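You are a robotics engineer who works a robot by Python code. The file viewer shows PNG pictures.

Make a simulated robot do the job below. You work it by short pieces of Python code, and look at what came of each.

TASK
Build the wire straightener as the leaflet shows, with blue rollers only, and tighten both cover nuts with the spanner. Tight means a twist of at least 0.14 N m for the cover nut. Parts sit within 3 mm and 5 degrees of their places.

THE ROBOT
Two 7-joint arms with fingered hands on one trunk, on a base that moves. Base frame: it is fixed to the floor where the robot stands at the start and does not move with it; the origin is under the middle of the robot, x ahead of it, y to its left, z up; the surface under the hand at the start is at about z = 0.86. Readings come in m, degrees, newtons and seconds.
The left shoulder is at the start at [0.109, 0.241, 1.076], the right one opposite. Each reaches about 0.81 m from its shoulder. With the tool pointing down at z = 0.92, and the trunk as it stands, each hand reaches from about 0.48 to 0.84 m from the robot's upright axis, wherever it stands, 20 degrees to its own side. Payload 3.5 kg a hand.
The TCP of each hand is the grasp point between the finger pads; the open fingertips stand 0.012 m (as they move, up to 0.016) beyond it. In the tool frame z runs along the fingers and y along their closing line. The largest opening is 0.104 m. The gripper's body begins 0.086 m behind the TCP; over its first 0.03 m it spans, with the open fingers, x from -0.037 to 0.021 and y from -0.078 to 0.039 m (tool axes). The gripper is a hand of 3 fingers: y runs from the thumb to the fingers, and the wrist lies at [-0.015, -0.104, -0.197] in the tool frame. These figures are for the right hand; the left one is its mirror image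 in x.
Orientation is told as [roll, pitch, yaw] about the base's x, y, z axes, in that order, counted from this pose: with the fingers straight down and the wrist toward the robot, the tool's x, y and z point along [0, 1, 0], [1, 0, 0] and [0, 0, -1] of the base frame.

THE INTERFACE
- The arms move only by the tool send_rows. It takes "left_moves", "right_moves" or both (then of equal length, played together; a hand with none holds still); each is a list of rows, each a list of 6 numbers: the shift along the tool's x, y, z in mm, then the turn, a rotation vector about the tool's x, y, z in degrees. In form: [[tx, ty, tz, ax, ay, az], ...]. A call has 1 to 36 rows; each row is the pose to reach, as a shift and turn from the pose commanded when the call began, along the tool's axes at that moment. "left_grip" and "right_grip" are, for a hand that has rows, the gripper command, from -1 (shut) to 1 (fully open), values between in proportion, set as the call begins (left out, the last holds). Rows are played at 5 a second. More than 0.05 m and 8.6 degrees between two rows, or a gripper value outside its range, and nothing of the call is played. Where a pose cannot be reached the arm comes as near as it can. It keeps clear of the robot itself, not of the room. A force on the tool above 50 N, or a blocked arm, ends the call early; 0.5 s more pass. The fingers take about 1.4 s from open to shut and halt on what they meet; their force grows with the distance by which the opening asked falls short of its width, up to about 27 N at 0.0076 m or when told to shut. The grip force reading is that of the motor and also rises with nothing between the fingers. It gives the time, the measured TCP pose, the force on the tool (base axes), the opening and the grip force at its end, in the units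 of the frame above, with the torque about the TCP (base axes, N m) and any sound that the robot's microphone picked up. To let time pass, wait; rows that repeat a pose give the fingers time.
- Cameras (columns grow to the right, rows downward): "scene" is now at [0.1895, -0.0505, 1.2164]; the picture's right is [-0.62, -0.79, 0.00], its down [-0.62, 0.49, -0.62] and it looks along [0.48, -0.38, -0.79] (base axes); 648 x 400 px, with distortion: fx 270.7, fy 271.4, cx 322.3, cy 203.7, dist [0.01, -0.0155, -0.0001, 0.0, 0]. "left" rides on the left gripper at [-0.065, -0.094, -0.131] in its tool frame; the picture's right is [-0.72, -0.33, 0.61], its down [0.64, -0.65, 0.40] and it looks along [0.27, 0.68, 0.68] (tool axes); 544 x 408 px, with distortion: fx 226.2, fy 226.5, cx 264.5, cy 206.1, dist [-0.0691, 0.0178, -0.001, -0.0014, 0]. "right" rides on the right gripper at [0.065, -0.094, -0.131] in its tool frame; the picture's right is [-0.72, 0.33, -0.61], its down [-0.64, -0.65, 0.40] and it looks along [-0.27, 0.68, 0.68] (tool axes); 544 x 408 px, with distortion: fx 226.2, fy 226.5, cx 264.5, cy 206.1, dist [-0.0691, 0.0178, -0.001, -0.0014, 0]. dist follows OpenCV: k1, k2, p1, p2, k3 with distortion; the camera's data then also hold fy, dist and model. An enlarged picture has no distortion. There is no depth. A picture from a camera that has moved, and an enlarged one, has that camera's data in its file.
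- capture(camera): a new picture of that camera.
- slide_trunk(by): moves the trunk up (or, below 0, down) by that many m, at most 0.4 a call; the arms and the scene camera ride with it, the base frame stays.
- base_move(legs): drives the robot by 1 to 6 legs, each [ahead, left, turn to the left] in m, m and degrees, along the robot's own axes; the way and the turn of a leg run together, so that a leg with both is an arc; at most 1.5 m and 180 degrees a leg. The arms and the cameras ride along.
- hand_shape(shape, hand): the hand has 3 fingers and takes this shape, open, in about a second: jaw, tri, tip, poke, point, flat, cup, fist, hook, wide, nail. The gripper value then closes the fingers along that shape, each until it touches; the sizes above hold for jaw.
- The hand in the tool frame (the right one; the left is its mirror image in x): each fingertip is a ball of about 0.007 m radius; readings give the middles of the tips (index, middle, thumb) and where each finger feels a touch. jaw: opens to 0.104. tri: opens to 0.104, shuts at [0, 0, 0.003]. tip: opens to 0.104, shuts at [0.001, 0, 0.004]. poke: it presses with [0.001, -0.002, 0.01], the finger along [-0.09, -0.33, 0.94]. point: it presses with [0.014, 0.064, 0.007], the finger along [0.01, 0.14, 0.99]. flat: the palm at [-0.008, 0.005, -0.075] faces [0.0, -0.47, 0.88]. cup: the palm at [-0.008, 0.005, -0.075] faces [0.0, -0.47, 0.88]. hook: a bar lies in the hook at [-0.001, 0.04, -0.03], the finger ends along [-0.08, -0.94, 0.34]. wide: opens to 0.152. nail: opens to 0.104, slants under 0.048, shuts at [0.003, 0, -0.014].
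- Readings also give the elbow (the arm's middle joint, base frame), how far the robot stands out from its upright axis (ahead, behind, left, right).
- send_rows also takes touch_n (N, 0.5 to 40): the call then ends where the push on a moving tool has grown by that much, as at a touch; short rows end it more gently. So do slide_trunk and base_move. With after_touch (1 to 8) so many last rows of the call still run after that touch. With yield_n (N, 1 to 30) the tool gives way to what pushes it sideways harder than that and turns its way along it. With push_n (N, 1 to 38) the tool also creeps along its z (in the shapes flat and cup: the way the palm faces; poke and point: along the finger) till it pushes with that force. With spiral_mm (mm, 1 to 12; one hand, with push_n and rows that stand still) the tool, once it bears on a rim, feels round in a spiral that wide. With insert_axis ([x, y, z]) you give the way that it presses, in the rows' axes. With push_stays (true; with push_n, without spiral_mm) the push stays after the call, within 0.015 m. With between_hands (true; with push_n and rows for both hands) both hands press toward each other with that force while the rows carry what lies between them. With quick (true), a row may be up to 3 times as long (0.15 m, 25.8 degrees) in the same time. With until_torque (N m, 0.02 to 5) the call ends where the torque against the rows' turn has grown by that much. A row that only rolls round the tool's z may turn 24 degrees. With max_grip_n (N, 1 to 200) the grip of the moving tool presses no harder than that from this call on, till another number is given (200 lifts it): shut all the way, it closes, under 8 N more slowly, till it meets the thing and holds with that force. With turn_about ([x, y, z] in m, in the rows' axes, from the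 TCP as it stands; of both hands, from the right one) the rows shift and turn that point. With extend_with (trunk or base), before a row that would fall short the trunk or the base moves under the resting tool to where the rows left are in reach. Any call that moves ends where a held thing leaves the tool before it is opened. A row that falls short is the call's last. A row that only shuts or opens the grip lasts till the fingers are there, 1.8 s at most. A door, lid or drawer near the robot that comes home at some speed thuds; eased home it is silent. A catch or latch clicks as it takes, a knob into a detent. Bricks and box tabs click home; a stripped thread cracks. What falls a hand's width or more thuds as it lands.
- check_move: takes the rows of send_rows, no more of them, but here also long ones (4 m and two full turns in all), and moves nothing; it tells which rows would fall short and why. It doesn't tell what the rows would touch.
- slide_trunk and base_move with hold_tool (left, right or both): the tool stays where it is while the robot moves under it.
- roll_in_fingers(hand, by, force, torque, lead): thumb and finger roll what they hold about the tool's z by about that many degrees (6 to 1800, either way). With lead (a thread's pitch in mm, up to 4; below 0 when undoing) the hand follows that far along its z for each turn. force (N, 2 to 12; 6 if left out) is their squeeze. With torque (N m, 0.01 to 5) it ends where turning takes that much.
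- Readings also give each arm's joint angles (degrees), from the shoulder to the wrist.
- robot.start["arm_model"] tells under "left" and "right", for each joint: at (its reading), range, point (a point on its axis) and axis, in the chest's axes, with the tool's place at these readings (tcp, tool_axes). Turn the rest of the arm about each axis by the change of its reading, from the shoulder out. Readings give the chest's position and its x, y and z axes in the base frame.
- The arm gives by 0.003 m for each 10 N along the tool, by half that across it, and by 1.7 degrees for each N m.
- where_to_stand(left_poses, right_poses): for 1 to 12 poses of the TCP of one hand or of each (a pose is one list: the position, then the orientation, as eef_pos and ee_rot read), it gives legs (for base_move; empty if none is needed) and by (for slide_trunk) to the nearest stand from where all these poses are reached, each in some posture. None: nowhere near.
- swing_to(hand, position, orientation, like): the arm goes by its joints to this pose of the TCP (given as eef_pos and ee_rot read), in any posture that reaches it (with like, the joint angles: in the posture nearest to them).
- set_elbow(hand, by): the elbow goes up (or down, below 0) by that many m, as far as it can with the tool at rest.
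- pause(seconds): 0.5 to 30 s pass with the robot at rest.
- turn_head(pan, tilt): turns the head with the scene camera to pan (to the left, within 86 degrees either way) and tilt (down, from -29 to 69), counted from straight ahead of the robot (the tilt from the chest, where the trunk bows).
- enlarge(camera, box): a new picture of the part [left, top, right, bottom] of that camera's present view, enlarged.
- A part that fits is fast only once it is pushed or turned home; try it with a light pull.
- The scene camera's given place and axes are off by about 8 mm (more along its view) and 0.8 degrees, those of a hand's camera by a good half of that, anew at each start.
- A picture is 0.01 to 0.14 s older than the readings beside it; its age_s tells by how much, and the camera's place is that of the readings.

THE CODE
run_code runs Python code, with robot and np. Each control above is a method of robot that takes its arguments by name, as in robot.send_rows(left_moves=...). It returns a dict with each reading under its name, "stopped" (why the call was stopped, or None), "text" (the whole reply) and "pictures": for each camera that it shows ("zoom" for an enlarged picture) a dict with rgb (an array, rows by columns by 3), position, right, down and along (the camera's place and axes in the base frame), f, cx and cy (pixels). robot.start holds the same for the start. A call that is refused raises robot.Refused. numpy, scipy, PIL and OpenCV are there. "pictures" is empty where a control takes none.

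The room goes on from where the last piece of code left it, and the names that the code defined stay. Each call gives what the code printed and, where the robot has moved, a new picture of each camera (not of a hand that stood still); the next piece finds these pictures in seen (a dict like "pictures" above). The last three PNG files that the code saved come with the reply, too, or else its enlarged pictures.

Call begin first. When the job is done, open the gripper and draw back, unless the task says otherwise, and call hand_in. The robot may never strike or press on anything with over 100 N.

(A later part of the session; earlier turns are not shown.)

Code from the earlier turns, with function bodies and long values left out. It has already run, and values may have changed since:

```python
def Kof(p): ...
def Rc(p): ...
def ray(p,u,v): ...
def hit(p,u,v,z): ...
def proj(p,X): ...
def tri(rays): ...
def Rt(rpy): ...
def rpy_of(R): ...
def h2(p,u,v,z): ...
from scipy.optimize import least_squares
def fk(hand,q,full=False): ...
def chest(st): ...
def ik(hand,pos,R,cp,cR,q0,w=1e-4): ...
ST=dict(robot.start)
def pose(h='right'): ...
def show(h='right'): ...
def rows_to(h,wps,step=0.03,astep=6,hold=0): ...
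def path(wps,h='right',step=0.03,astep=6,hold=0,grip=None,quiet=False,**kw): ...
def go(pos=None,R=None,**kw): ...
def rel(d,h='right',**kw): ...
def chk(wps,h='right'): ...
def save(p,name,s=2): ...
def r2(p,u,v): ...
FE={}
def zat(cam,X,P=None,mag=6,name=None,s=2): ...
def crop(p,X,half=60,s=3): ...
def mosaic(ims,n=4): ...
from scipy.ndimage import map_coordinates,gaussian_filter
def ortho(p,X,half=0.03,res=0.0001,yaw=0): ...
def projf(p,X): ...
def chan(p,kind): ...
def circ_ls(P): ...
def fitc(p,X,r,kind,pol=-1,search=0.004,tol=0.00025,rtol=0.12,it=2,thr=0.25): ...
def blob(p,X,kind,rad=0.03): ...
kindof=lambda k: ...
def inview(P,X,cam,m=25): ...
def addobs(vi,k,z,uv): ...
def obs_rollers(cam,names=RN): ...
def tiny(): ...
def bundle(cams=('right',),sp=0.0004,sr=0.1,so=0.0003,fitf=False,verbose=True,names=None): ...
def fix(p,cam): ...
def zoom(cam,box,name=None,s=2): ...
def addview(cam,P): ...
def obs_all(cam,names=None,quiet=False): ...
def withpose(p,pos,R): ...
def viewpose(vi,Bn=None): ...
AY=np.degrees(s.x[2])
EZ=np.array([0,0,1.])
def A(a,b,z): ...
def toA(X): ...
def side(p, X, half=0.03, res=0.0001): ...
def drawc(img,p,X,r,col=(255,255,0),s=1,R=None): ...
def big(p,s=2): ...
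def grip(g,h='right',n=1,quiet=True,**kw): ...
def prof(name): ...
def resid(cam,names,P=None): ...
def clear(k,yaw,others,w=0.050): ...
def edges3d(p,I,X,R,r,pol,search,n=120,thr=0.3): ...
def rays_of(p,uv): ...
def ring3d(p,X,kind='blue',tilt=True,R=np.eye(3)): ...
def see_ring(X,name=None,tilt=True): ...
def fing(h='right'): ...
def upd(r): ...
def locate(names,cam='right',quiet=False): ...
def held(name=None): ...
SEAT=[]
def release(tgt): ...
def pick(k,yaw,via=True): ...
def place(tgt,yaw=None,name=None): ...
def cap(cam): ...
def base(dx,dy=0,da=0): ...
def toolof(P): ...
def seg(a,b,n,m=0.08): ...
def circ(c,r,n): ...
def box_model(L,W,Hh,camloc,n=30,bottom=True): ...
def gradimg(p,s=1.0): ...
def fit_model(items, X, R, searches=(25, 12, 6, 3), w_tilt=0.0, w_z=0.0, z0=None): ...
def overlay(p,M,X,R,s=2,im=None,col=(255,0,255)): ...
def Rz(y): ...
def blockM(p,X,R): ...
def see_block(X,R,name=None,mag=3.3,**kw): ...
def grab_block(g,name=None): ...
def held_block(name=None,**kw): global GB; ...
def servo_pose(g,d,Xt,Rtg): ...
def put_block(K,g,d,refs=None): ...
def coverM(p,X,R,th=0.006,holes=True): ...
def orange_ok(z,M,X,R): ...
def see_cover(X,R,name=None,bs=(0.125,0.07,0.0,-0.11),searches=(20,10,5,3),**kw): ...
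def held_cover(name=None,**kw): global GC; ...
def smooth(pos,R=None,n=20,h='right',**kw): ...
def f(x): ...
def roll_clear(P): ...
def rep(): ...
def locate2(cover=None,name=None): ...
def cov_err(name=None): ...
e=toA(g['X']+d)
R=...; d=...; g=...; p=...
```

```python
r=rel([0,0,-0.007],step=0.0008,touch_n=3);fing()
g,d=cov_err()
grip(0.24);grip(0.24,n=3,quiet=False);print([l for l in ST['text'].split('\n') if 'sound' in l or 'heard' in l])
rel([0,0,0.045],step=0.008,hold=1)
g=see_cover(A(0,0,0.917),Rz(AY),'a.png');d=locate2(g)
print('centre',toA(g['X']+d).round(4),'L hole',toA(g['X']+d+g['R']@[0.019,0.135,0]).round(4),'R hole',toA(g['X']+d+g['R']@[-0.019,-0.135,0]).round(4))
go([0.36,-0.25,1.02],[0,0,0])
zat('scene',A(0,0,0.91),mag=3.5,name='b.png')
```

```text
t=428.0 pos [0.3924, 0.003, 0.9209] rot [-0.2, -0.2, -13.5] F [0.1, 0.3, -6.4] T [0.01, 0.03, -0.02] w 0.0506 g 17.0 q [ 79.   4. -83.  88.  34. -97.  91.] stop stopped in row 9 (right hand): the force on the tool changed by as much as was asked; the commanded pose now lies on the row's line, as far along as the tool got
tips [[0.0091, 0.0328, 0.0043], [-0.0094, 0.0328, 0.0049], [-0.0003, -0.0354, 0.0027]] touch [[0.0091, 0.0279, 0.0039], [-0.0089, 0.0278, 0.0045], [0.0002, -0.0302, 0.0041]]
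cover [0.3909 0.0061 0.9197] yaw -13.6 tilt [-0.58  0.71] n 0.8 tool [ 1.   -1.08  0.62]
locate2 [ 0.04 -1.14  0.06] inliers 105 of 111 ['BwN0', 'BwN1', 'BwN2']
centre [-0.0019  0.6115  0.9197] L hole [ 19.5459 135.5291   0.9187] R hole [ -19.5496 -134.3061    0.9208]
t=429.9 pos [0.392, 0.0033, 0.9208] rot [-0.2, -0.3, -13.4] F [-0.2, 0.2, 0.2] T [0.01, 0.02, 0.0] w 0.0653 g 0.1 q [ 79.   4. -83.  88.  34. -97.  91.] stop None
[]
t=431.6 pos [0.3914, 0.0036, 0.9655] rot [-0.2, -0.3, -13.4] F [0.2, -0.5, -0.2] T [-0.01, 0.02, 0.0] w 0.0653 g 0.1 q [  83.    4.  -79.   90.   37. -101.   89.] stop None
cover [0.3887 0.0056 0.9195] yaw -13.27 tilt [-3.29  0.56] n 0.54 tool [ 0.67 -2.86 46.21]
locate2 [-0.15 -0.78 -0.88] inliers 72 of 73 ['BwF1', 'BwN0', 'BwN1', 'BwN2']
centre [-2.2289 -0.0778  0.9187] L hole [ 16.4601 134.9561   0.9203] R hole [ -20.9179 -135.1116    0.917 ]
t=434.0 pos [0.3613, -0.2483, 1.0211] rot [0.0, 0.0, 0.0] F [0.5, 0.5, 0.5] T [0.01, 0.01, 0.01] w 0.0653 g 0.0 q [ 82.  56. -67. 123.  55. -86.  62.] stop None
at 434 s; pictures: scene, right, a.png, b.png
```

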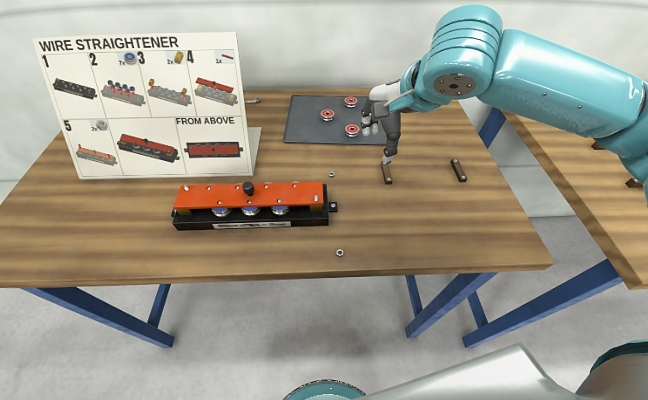

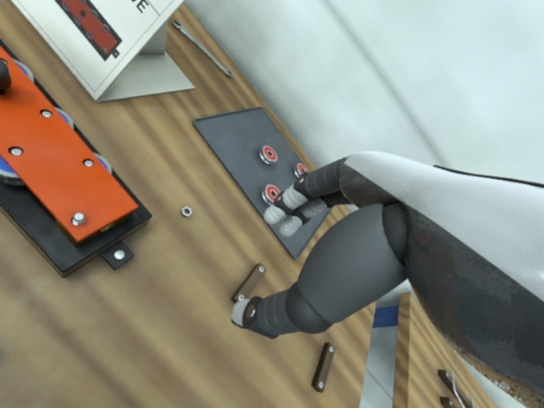

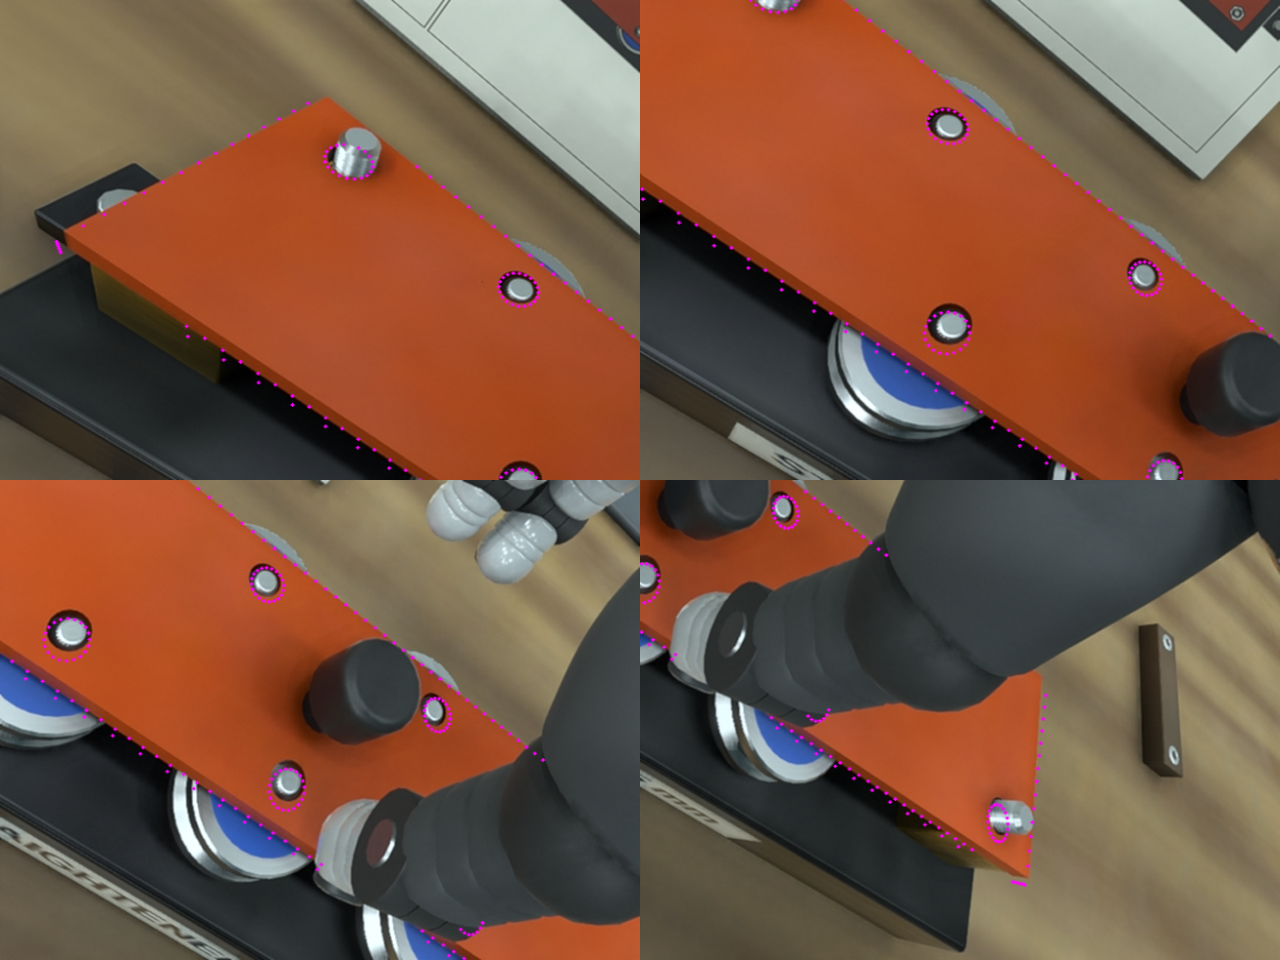

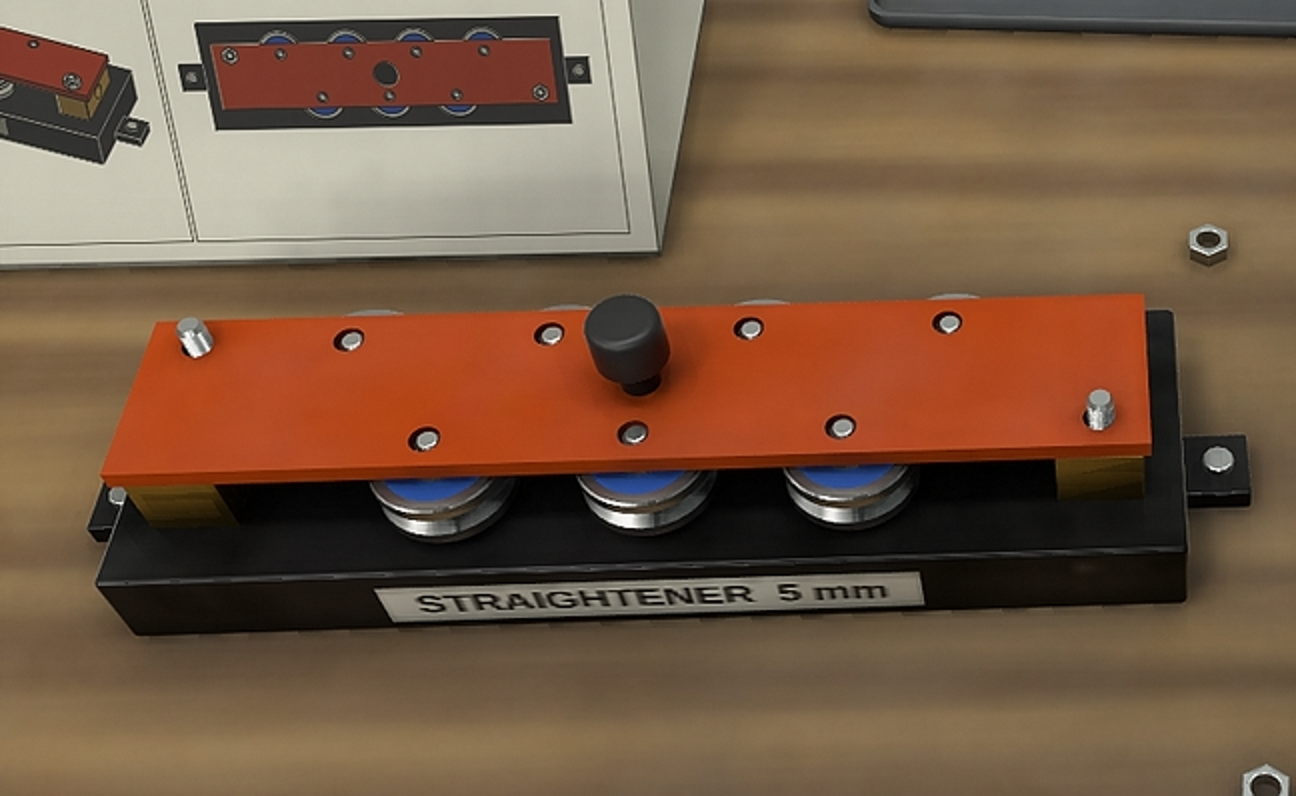

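```python
N1=np.array([0.447,-0.189,0.868])
upd(robot.hand_shape(shape='nail',hand='right'))
go([0.44,-0.20,0.93],[0,0,0],hold=2,grip=-0.2)
H=cap('right');z1=zat('right',N1,H,mag=6,name='a.png')
zs=zat('scene',N1,mag=6,name='b.png');fing()
```

```text
t=436.4 pos [0.4381, -0.2002, 0.9294] rot [0.0, 0.1, -0.1] F [0.0, 0.7, 0.0] T [-0.02, -0.01, -0.01] w 0.0423 g 0.1 q [ 76.  40. -74. 101.  42. -75.  61.] stop None
tips [[0.0022, 0.0282, -0.014], [-0.0095, -0.0036, -0.048], [0.0011, -0.0285, -0.0148]] touch None
at 436 s; pictures: scene, right, a.png, b.png
```

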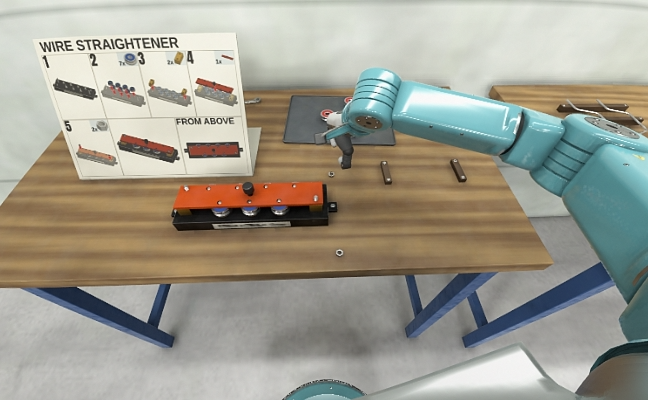

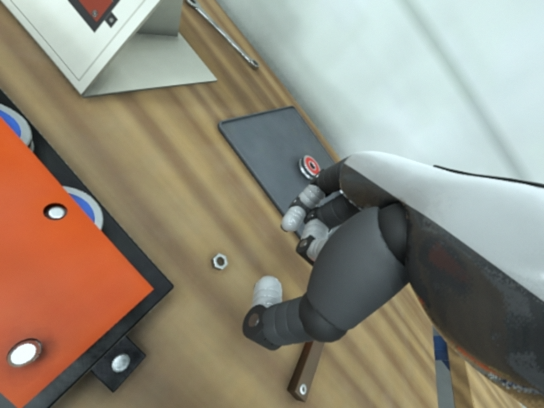

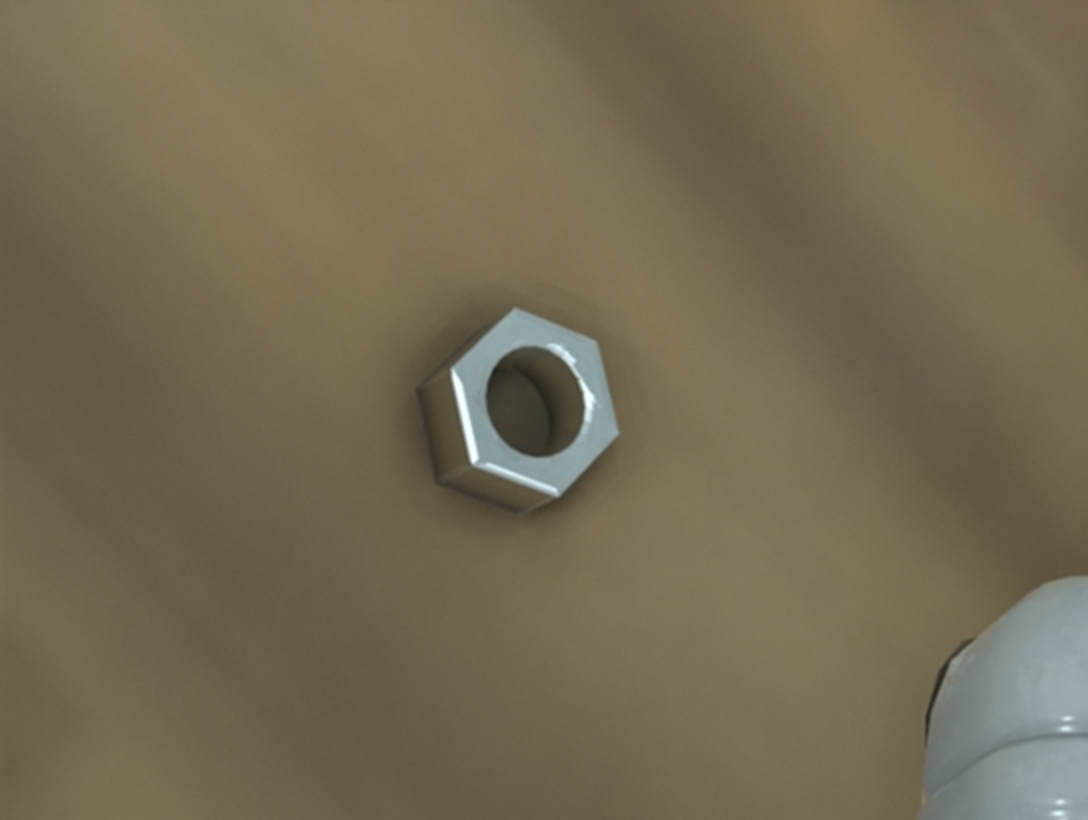

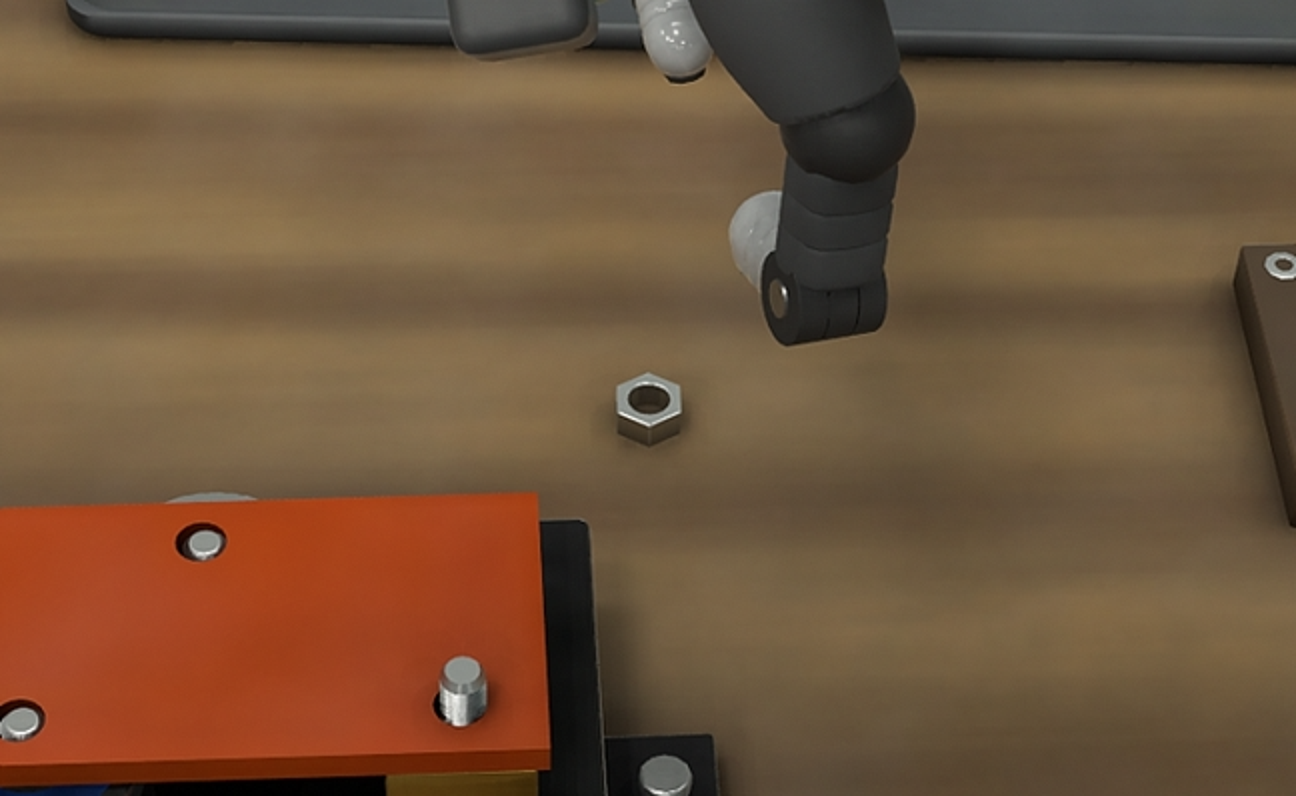

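```python
X,e=tri([r2(z1,536,401),r2(zs,649,399)]);print(X,e)
cor=np.array([h2(z1,*p,0.868) for p in[(517,307),(598,341),(620,433),(559,497),(475,463),(451,369)]]);c=cor.mean(0)
print(c,np.linalg.norm(cor-c,axis=1),np.degrees(np.arctan2(*(cor-c)[:,[1,0]].T)))
for t,b in(((475,463),(439,482)),((451,369),(416,389))):
    print('height',0.868-tri([r2(z1,*b),(h2(z1,*t,0.868),EZ)])[0][2])
def nutM(p,X,R,hgt=0.0065,hole=True,bottom=True):
    cl=R.T@(p['position']-X); rc=0.013/np.sqrt(3); c=[np.array([rc*np.cos(a),rc*np.sin(a),0]) for a in np.radians(np.arange(30,390,60))]; M=[]
    for i in range(6):
        a,b=c[i],c[(i+1)%6]; M.append(seg(a,b,10,0.12)); mid=(a+b)/2
        if bottom and mid@(cl-mid)>0.0001: M+= [seg(a-hgt*EZ,b-hgt*EZ,5,0.15),seg(a,a-hgt*EZ,3,0.2),seg(b,b-hgt*EZ,3,0.2)]
    if hole: M.append(circ((0,0,0),0.0041,30))
    return np.vstack(M)
def see_nut(X,R,name=None,searches=(16,8,4,3),**kw):
    z=zat('right',X,mag=6); M=nutM(z,X,R); g=fit_model([(z,M)],X,R,searches=searches,**kw)
    p,Rr=toolof(z); g['tool']=Rr.T@(g['X']-p); g['toolR']=Rr.T@g['R']; g['tp']=p; g['tR']=Rr; g['z']=z
    print('nut',g['X'],'yaw',round(g['yaw'],2),'tilt',g['tilt'].round(2),'n',round(g['n'],2),'tool',(g['tool']*1e3).round(2))
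    if name: save(overlay(z,M,g['X'],g['R']),name,1)
    return g
a0=np.degrees(np.angle(np.exp(6j*np.arctan2(*(cor-c)[:,[1,0]].T)).mean()))/6; ny=(a0+30+30)%60-30;print(ny)
g=see_nut(c,Rz(ny),'a.png',w_tilt=5,w_z=3)
```

```text
[ 0.4466 -0.1885  0.8679] [np.float64(0.0005230423242967455), np.float64(0.0005230423242967305)]
[ 0.4465 -0.188   0.868 ] [0.0075 0.0075 0.0074 0.0075 0.0073 0.0075] [  43.9486  -15.5116  -74.9881 -135.8138  164.4774  105.9903]
height 0.005996585199226967
height 0.0059312835138677356
14.683277133837336
nut [ 0.4464 -0.1879  0.868 ] yaw 15.46 tilt [-0.07  0.07] n 0.86 tool [12.48  8.01 60.43]
at 436 s; pictures: a.png
```

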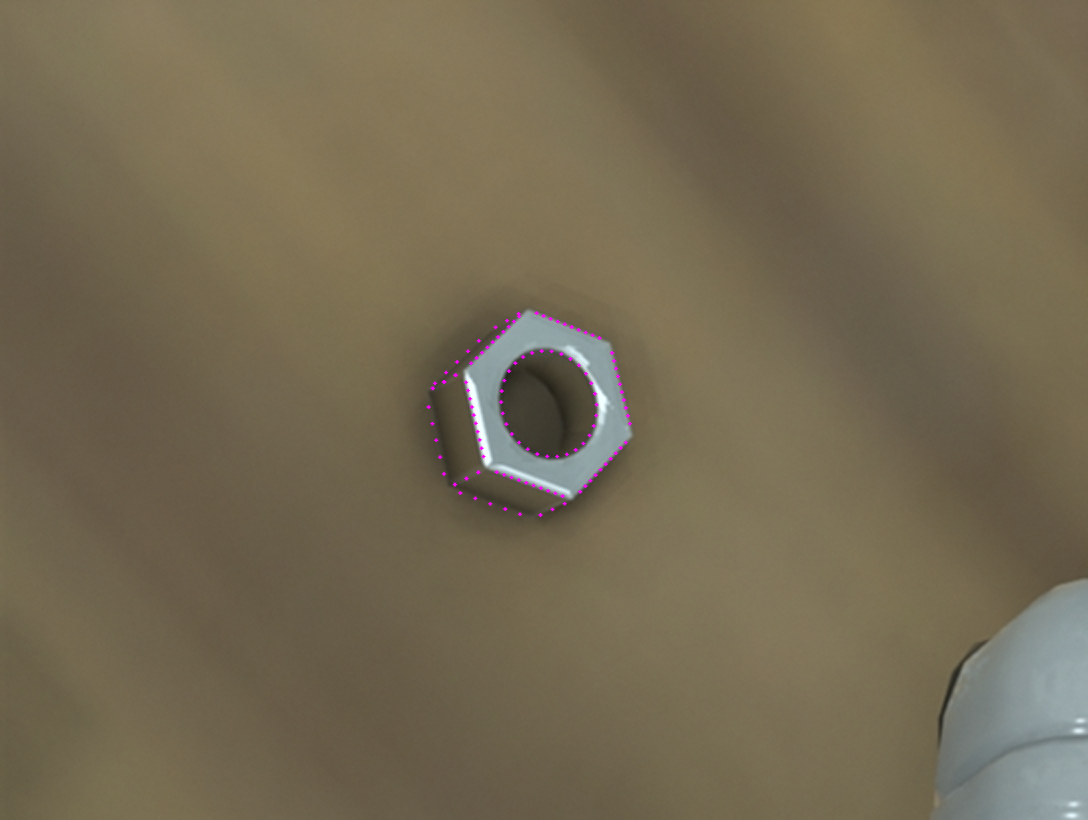

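```python
N1=g['X'].copy(); ny=15.0
Rd=Rt([0,0,ny])
go(N1*[1,1,0]+[0,0,0.875]-Rd@np.array([0.0026,-0.0005,0]),Rd,hold=4,grip=-0.54);fing()
g=see_nut(N1,Rz(ny),'a.png',w_tilt=5,w_z=1)
zat('scene',N1,mag=6,name='b.png')
```

```text
t=437.9 pos [0.4485, -0.1916, 0.874] rot [0.0, -0.2, 15.0] F [-0.7, -0.2, -0.4] T [0.0, 0.0, 0.0] w 0.0238 g 0.0 q [ 71.  40. -76.  93.  45. -59.  44.] stop None
tips [[0.0024, 0.0184, -0.0133], [-0.0091, -0.0038, -0.047], [0.0011, -0.0197, -0.0154]] touch None
nut [ 0.446  -0.1866  0.8683] yaw 16.5 tilt [-0.06  0.04] n 0.72 tool [ 2.94 -2.03  4.81]
at 438 s; pictures: scene, right, a.png, b.png
```

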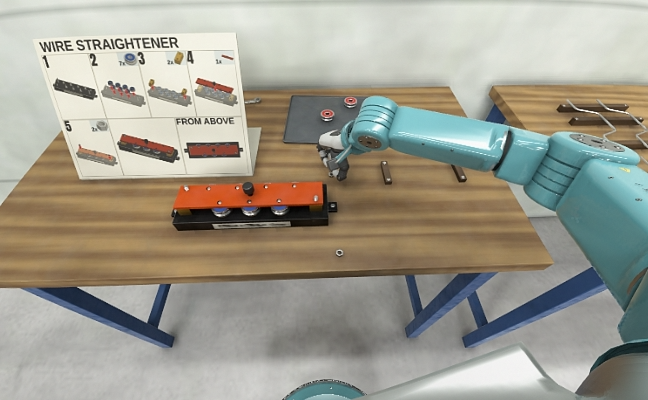

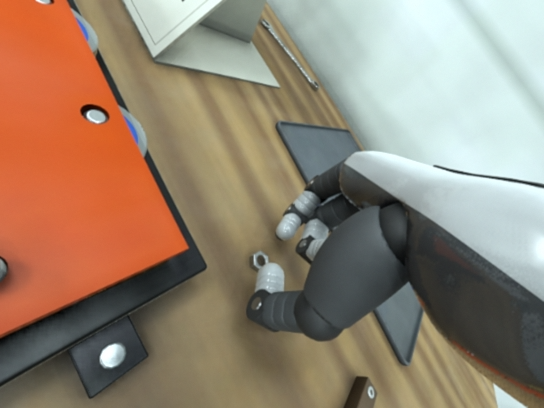

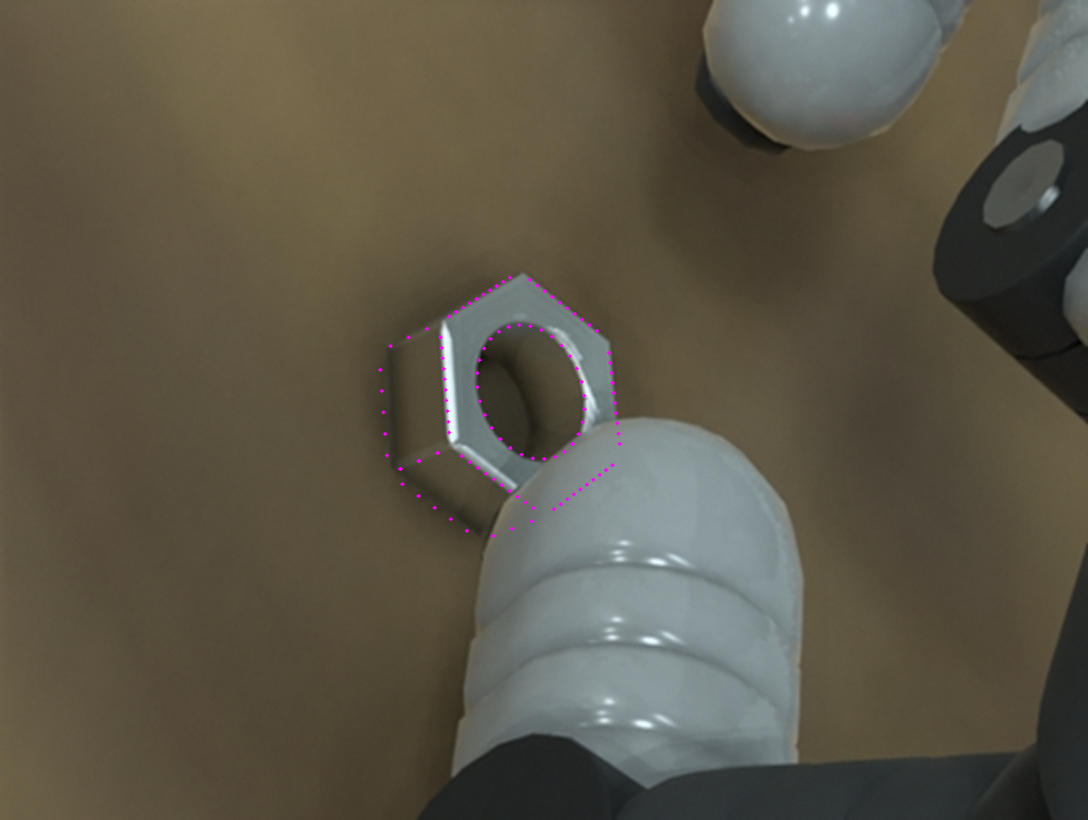

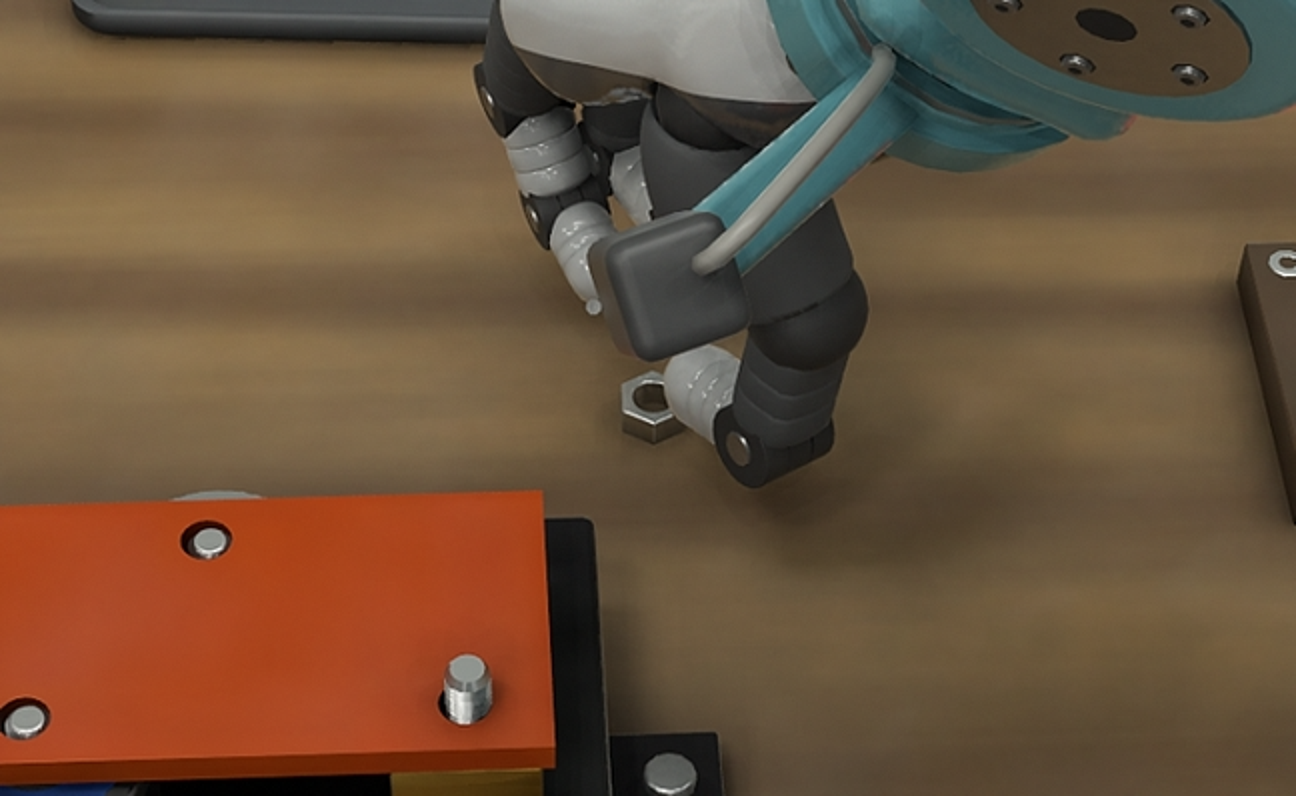

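```python
def pinch_nut(g,name='a.png'):
    p,R=pose(); dl=g['tR']@(g['tool']-np.array([0.0025,-0.0005,-0.0075]))
    path([(p+dl*[1,1,0],None),(p+dl,None)],step=0.003,hold=1,touch_n=3)
    r=upd(robot.send_rows(right_moves=[[0]*6]*6,push_n=3));show();fing()
    r=upd(robot.send_rows(right_moves=[[0]*6]*10,right_grip=-1,max_grip_n=5,push_n=3));show();fing()
    rel([0,0,0.024],step=0.006,hold=2);fing()
    p,R=toolof(cap('right'))
    return see_nut(p+R@np.array([0.0025,-0.0005,-0.0115]),g['R'],name,searches=(25,12,6,3))
g=pinch_nut(g)
zat('scene',g['X'],mag=6,name='b.png')
```

```text
t=439.6 pos [0.4465, -0.1902, 0.8617] rot [0.0, -0.2, 15.0] F [-0.2, -0.2, 0.2] T [0.0, 0.01, -0.01] w 0.0238 g 0.1 q [ 70.  40. -76.  92.  44. -58.  44.] stop None
t=441.1 pos [0.4471, -0.1913, 0.8548] rot [0.0, -0.2, 15.0] F [0.4, -0.1, 0.1] T [-0.02, -0.01, 0.0] w 0.0238 g 0.1 q [ 69.  39. -77.  92.  43. -57.  44.] stop None
tips [[0.0024, 0.0184, -0.0133], [-0.0091, -0.0038, -0.047], [0.0011, -0.0197, -0.0154]] touch None
t=444.5 pos [0.4463, -0.1924, 0.8541] rot [0.0, -0.2, 15.0] F [-0.2, -0.3, 2.5] T [0.03, -0.02, 0.01] w 0.0078 g 5.4 q [ 69.  39. -76.  92.  43. -57.  44.] stop None
tips [[0.0041, 0.0105, -0.0144], [-0.0081, -0.0028, -0.0566], [0.0035, -0.0137, -0.0143]] touch [[0.0007, 0.0044, -0.0095], None, [0.002, -0.0081, -0.0106]]
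t=445.8 pos [0.4468, -0.1904, 0.876] rot [-0.1, -0.2, 15.0] F [0.4, 0.3, -0.3] T [-0.01, 0.04, -0.01] w 0.0081 g 5.1 q [ 71.  40. -75.  94.  45. -59.  44.] stop None
tips [[0.0036, 0.0105, -0.0125], [-0.0081, -0.0028, -0.0566], [0.0035, -0.0137, -0.0143]] touch [[0.0018, 0.005, -0.0086], None, [0.0017, -0.0085, -0.0093]]
nut [ 0.4587 -0.1926  0.8726] yaw 13.02 tilt [-3.34 -4.99] n 0.35 tool [-4.75  8.88  2.83]
at 446 s; pictures: scene, right, a.png, b.png
```

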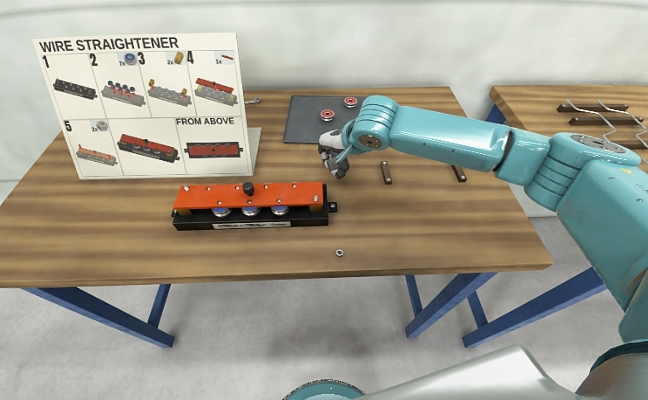

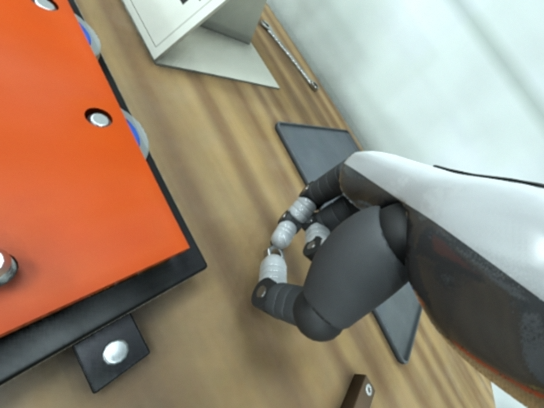

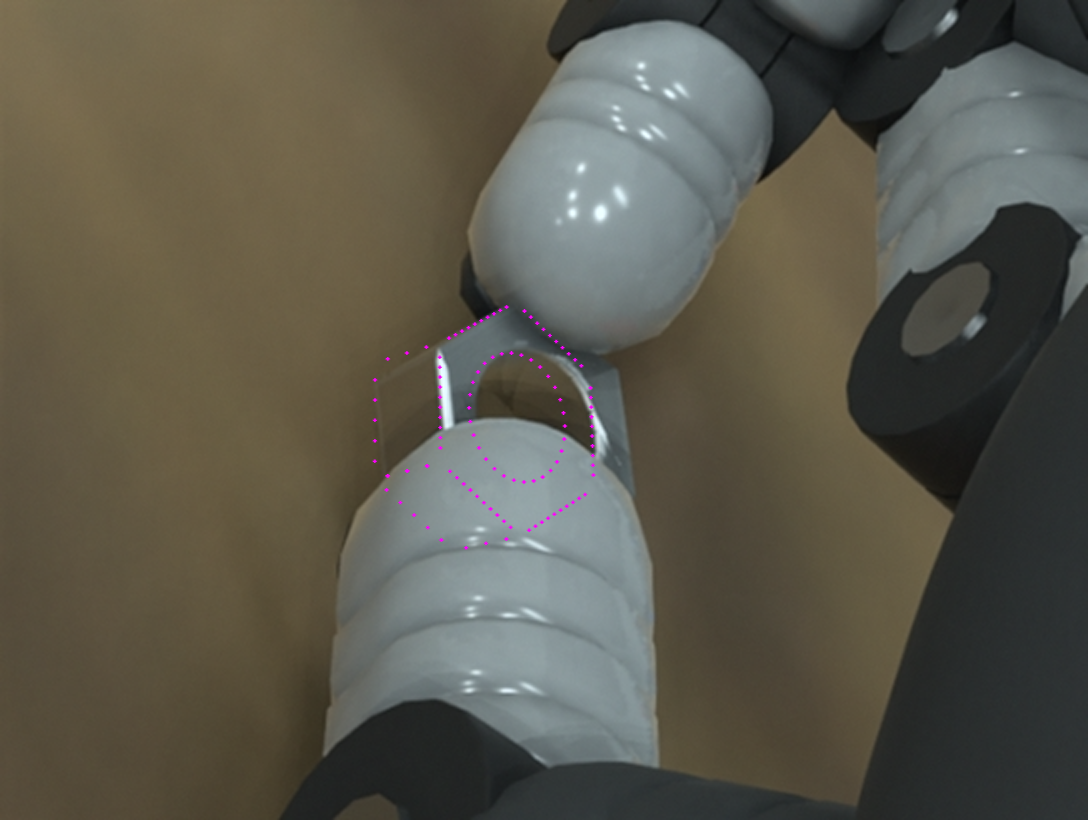

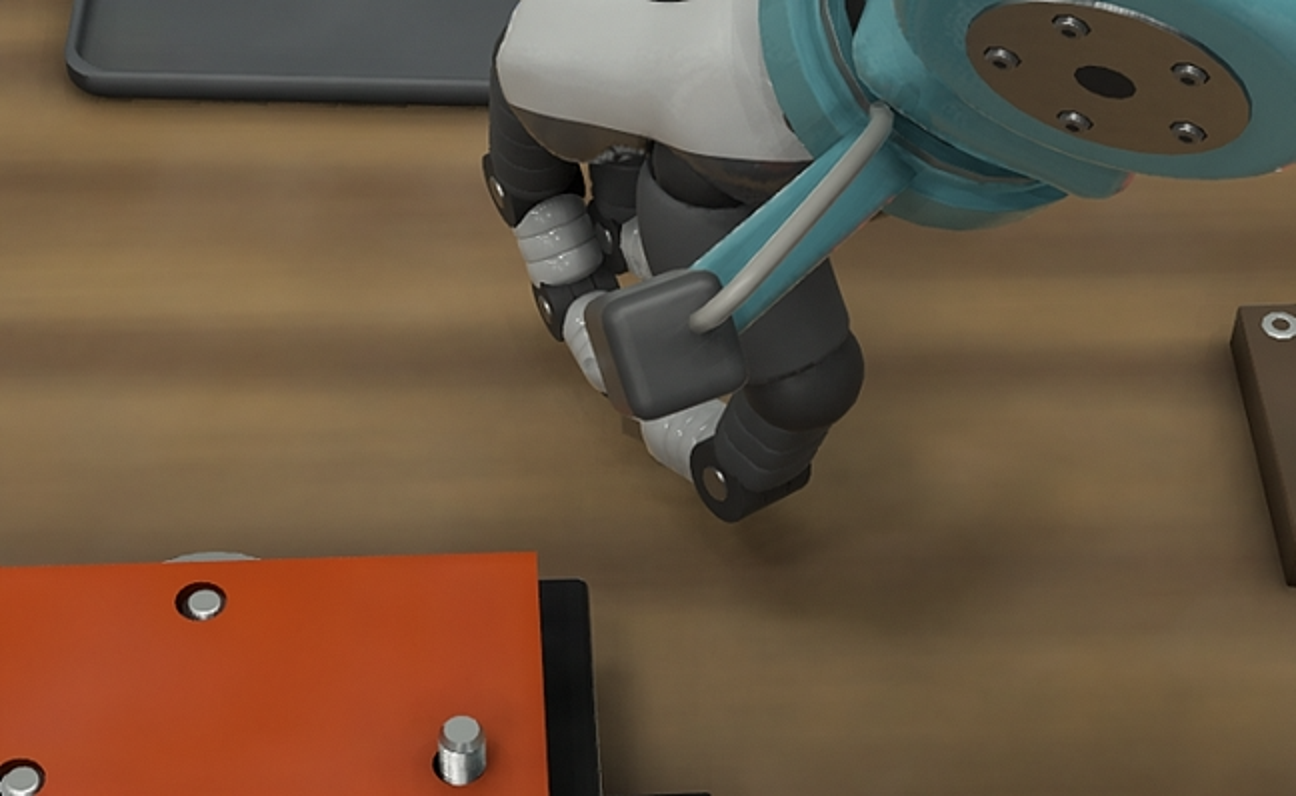

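```python
SR=A(-19,-135,0.927);SL=A(19,135,0.927)
NT=np.array([0.0018,-0.0018,-0.0128])
Rd=Rt([0,0,60]); tgtp=SR+[0,0,0.0065+0.012]-Rd@NT
chk([(pose()[0]*[1,1,0]+[0,0,0.96],None),(tgtp*[1,1,0]+[0,0,0.96],Rd),(tgtp-[0,0,0.022],None)])
path([(pose()[0]*[1,1,0]+[0,0,0.96],None),(tgtp*[1,1,0]+[0,0,0.96],Rd),(tgtp,None)],step=0.015,astep=5,hold=3);fing()
zr=zat('right',SR+[0,0,0.008],mag=6,name='a.png');zs=zat('scene',SR+[0,0,0.008],mag=6)
save(crop(zs,SR+[0,0,0.008],100,4),'b.png',1)
```

```text
every row is in reach
right fingertips at the last pose, as now bent (base frame): [[0.345, -0.112, 0.925], [0.35, -0.13, 0.969], [0.334, -0.133, 0.927]]
t=450.1 pos [0.3433, -0.122, 0.9339] rot [0.2, 0.0, 60.1] F [0.1, -0.6, -0.4] T [-0.01, 0.0, 0.0] w 0.0074 g 5.1 q [ 75.  44. -74. 109.  74. -58.   2.] stop None
tips [[0.0036, 0.0105, -0.0125], [-0.0081, -0.0028, -0.0566], [0.0035, -0.0137, -0.0143]] touch [[0.0017, 0.0051, -0.0097], None, [0.0013, -0.008, -0.0104]]
at 450 s; pictures: scene, right, a.png, b.png
```

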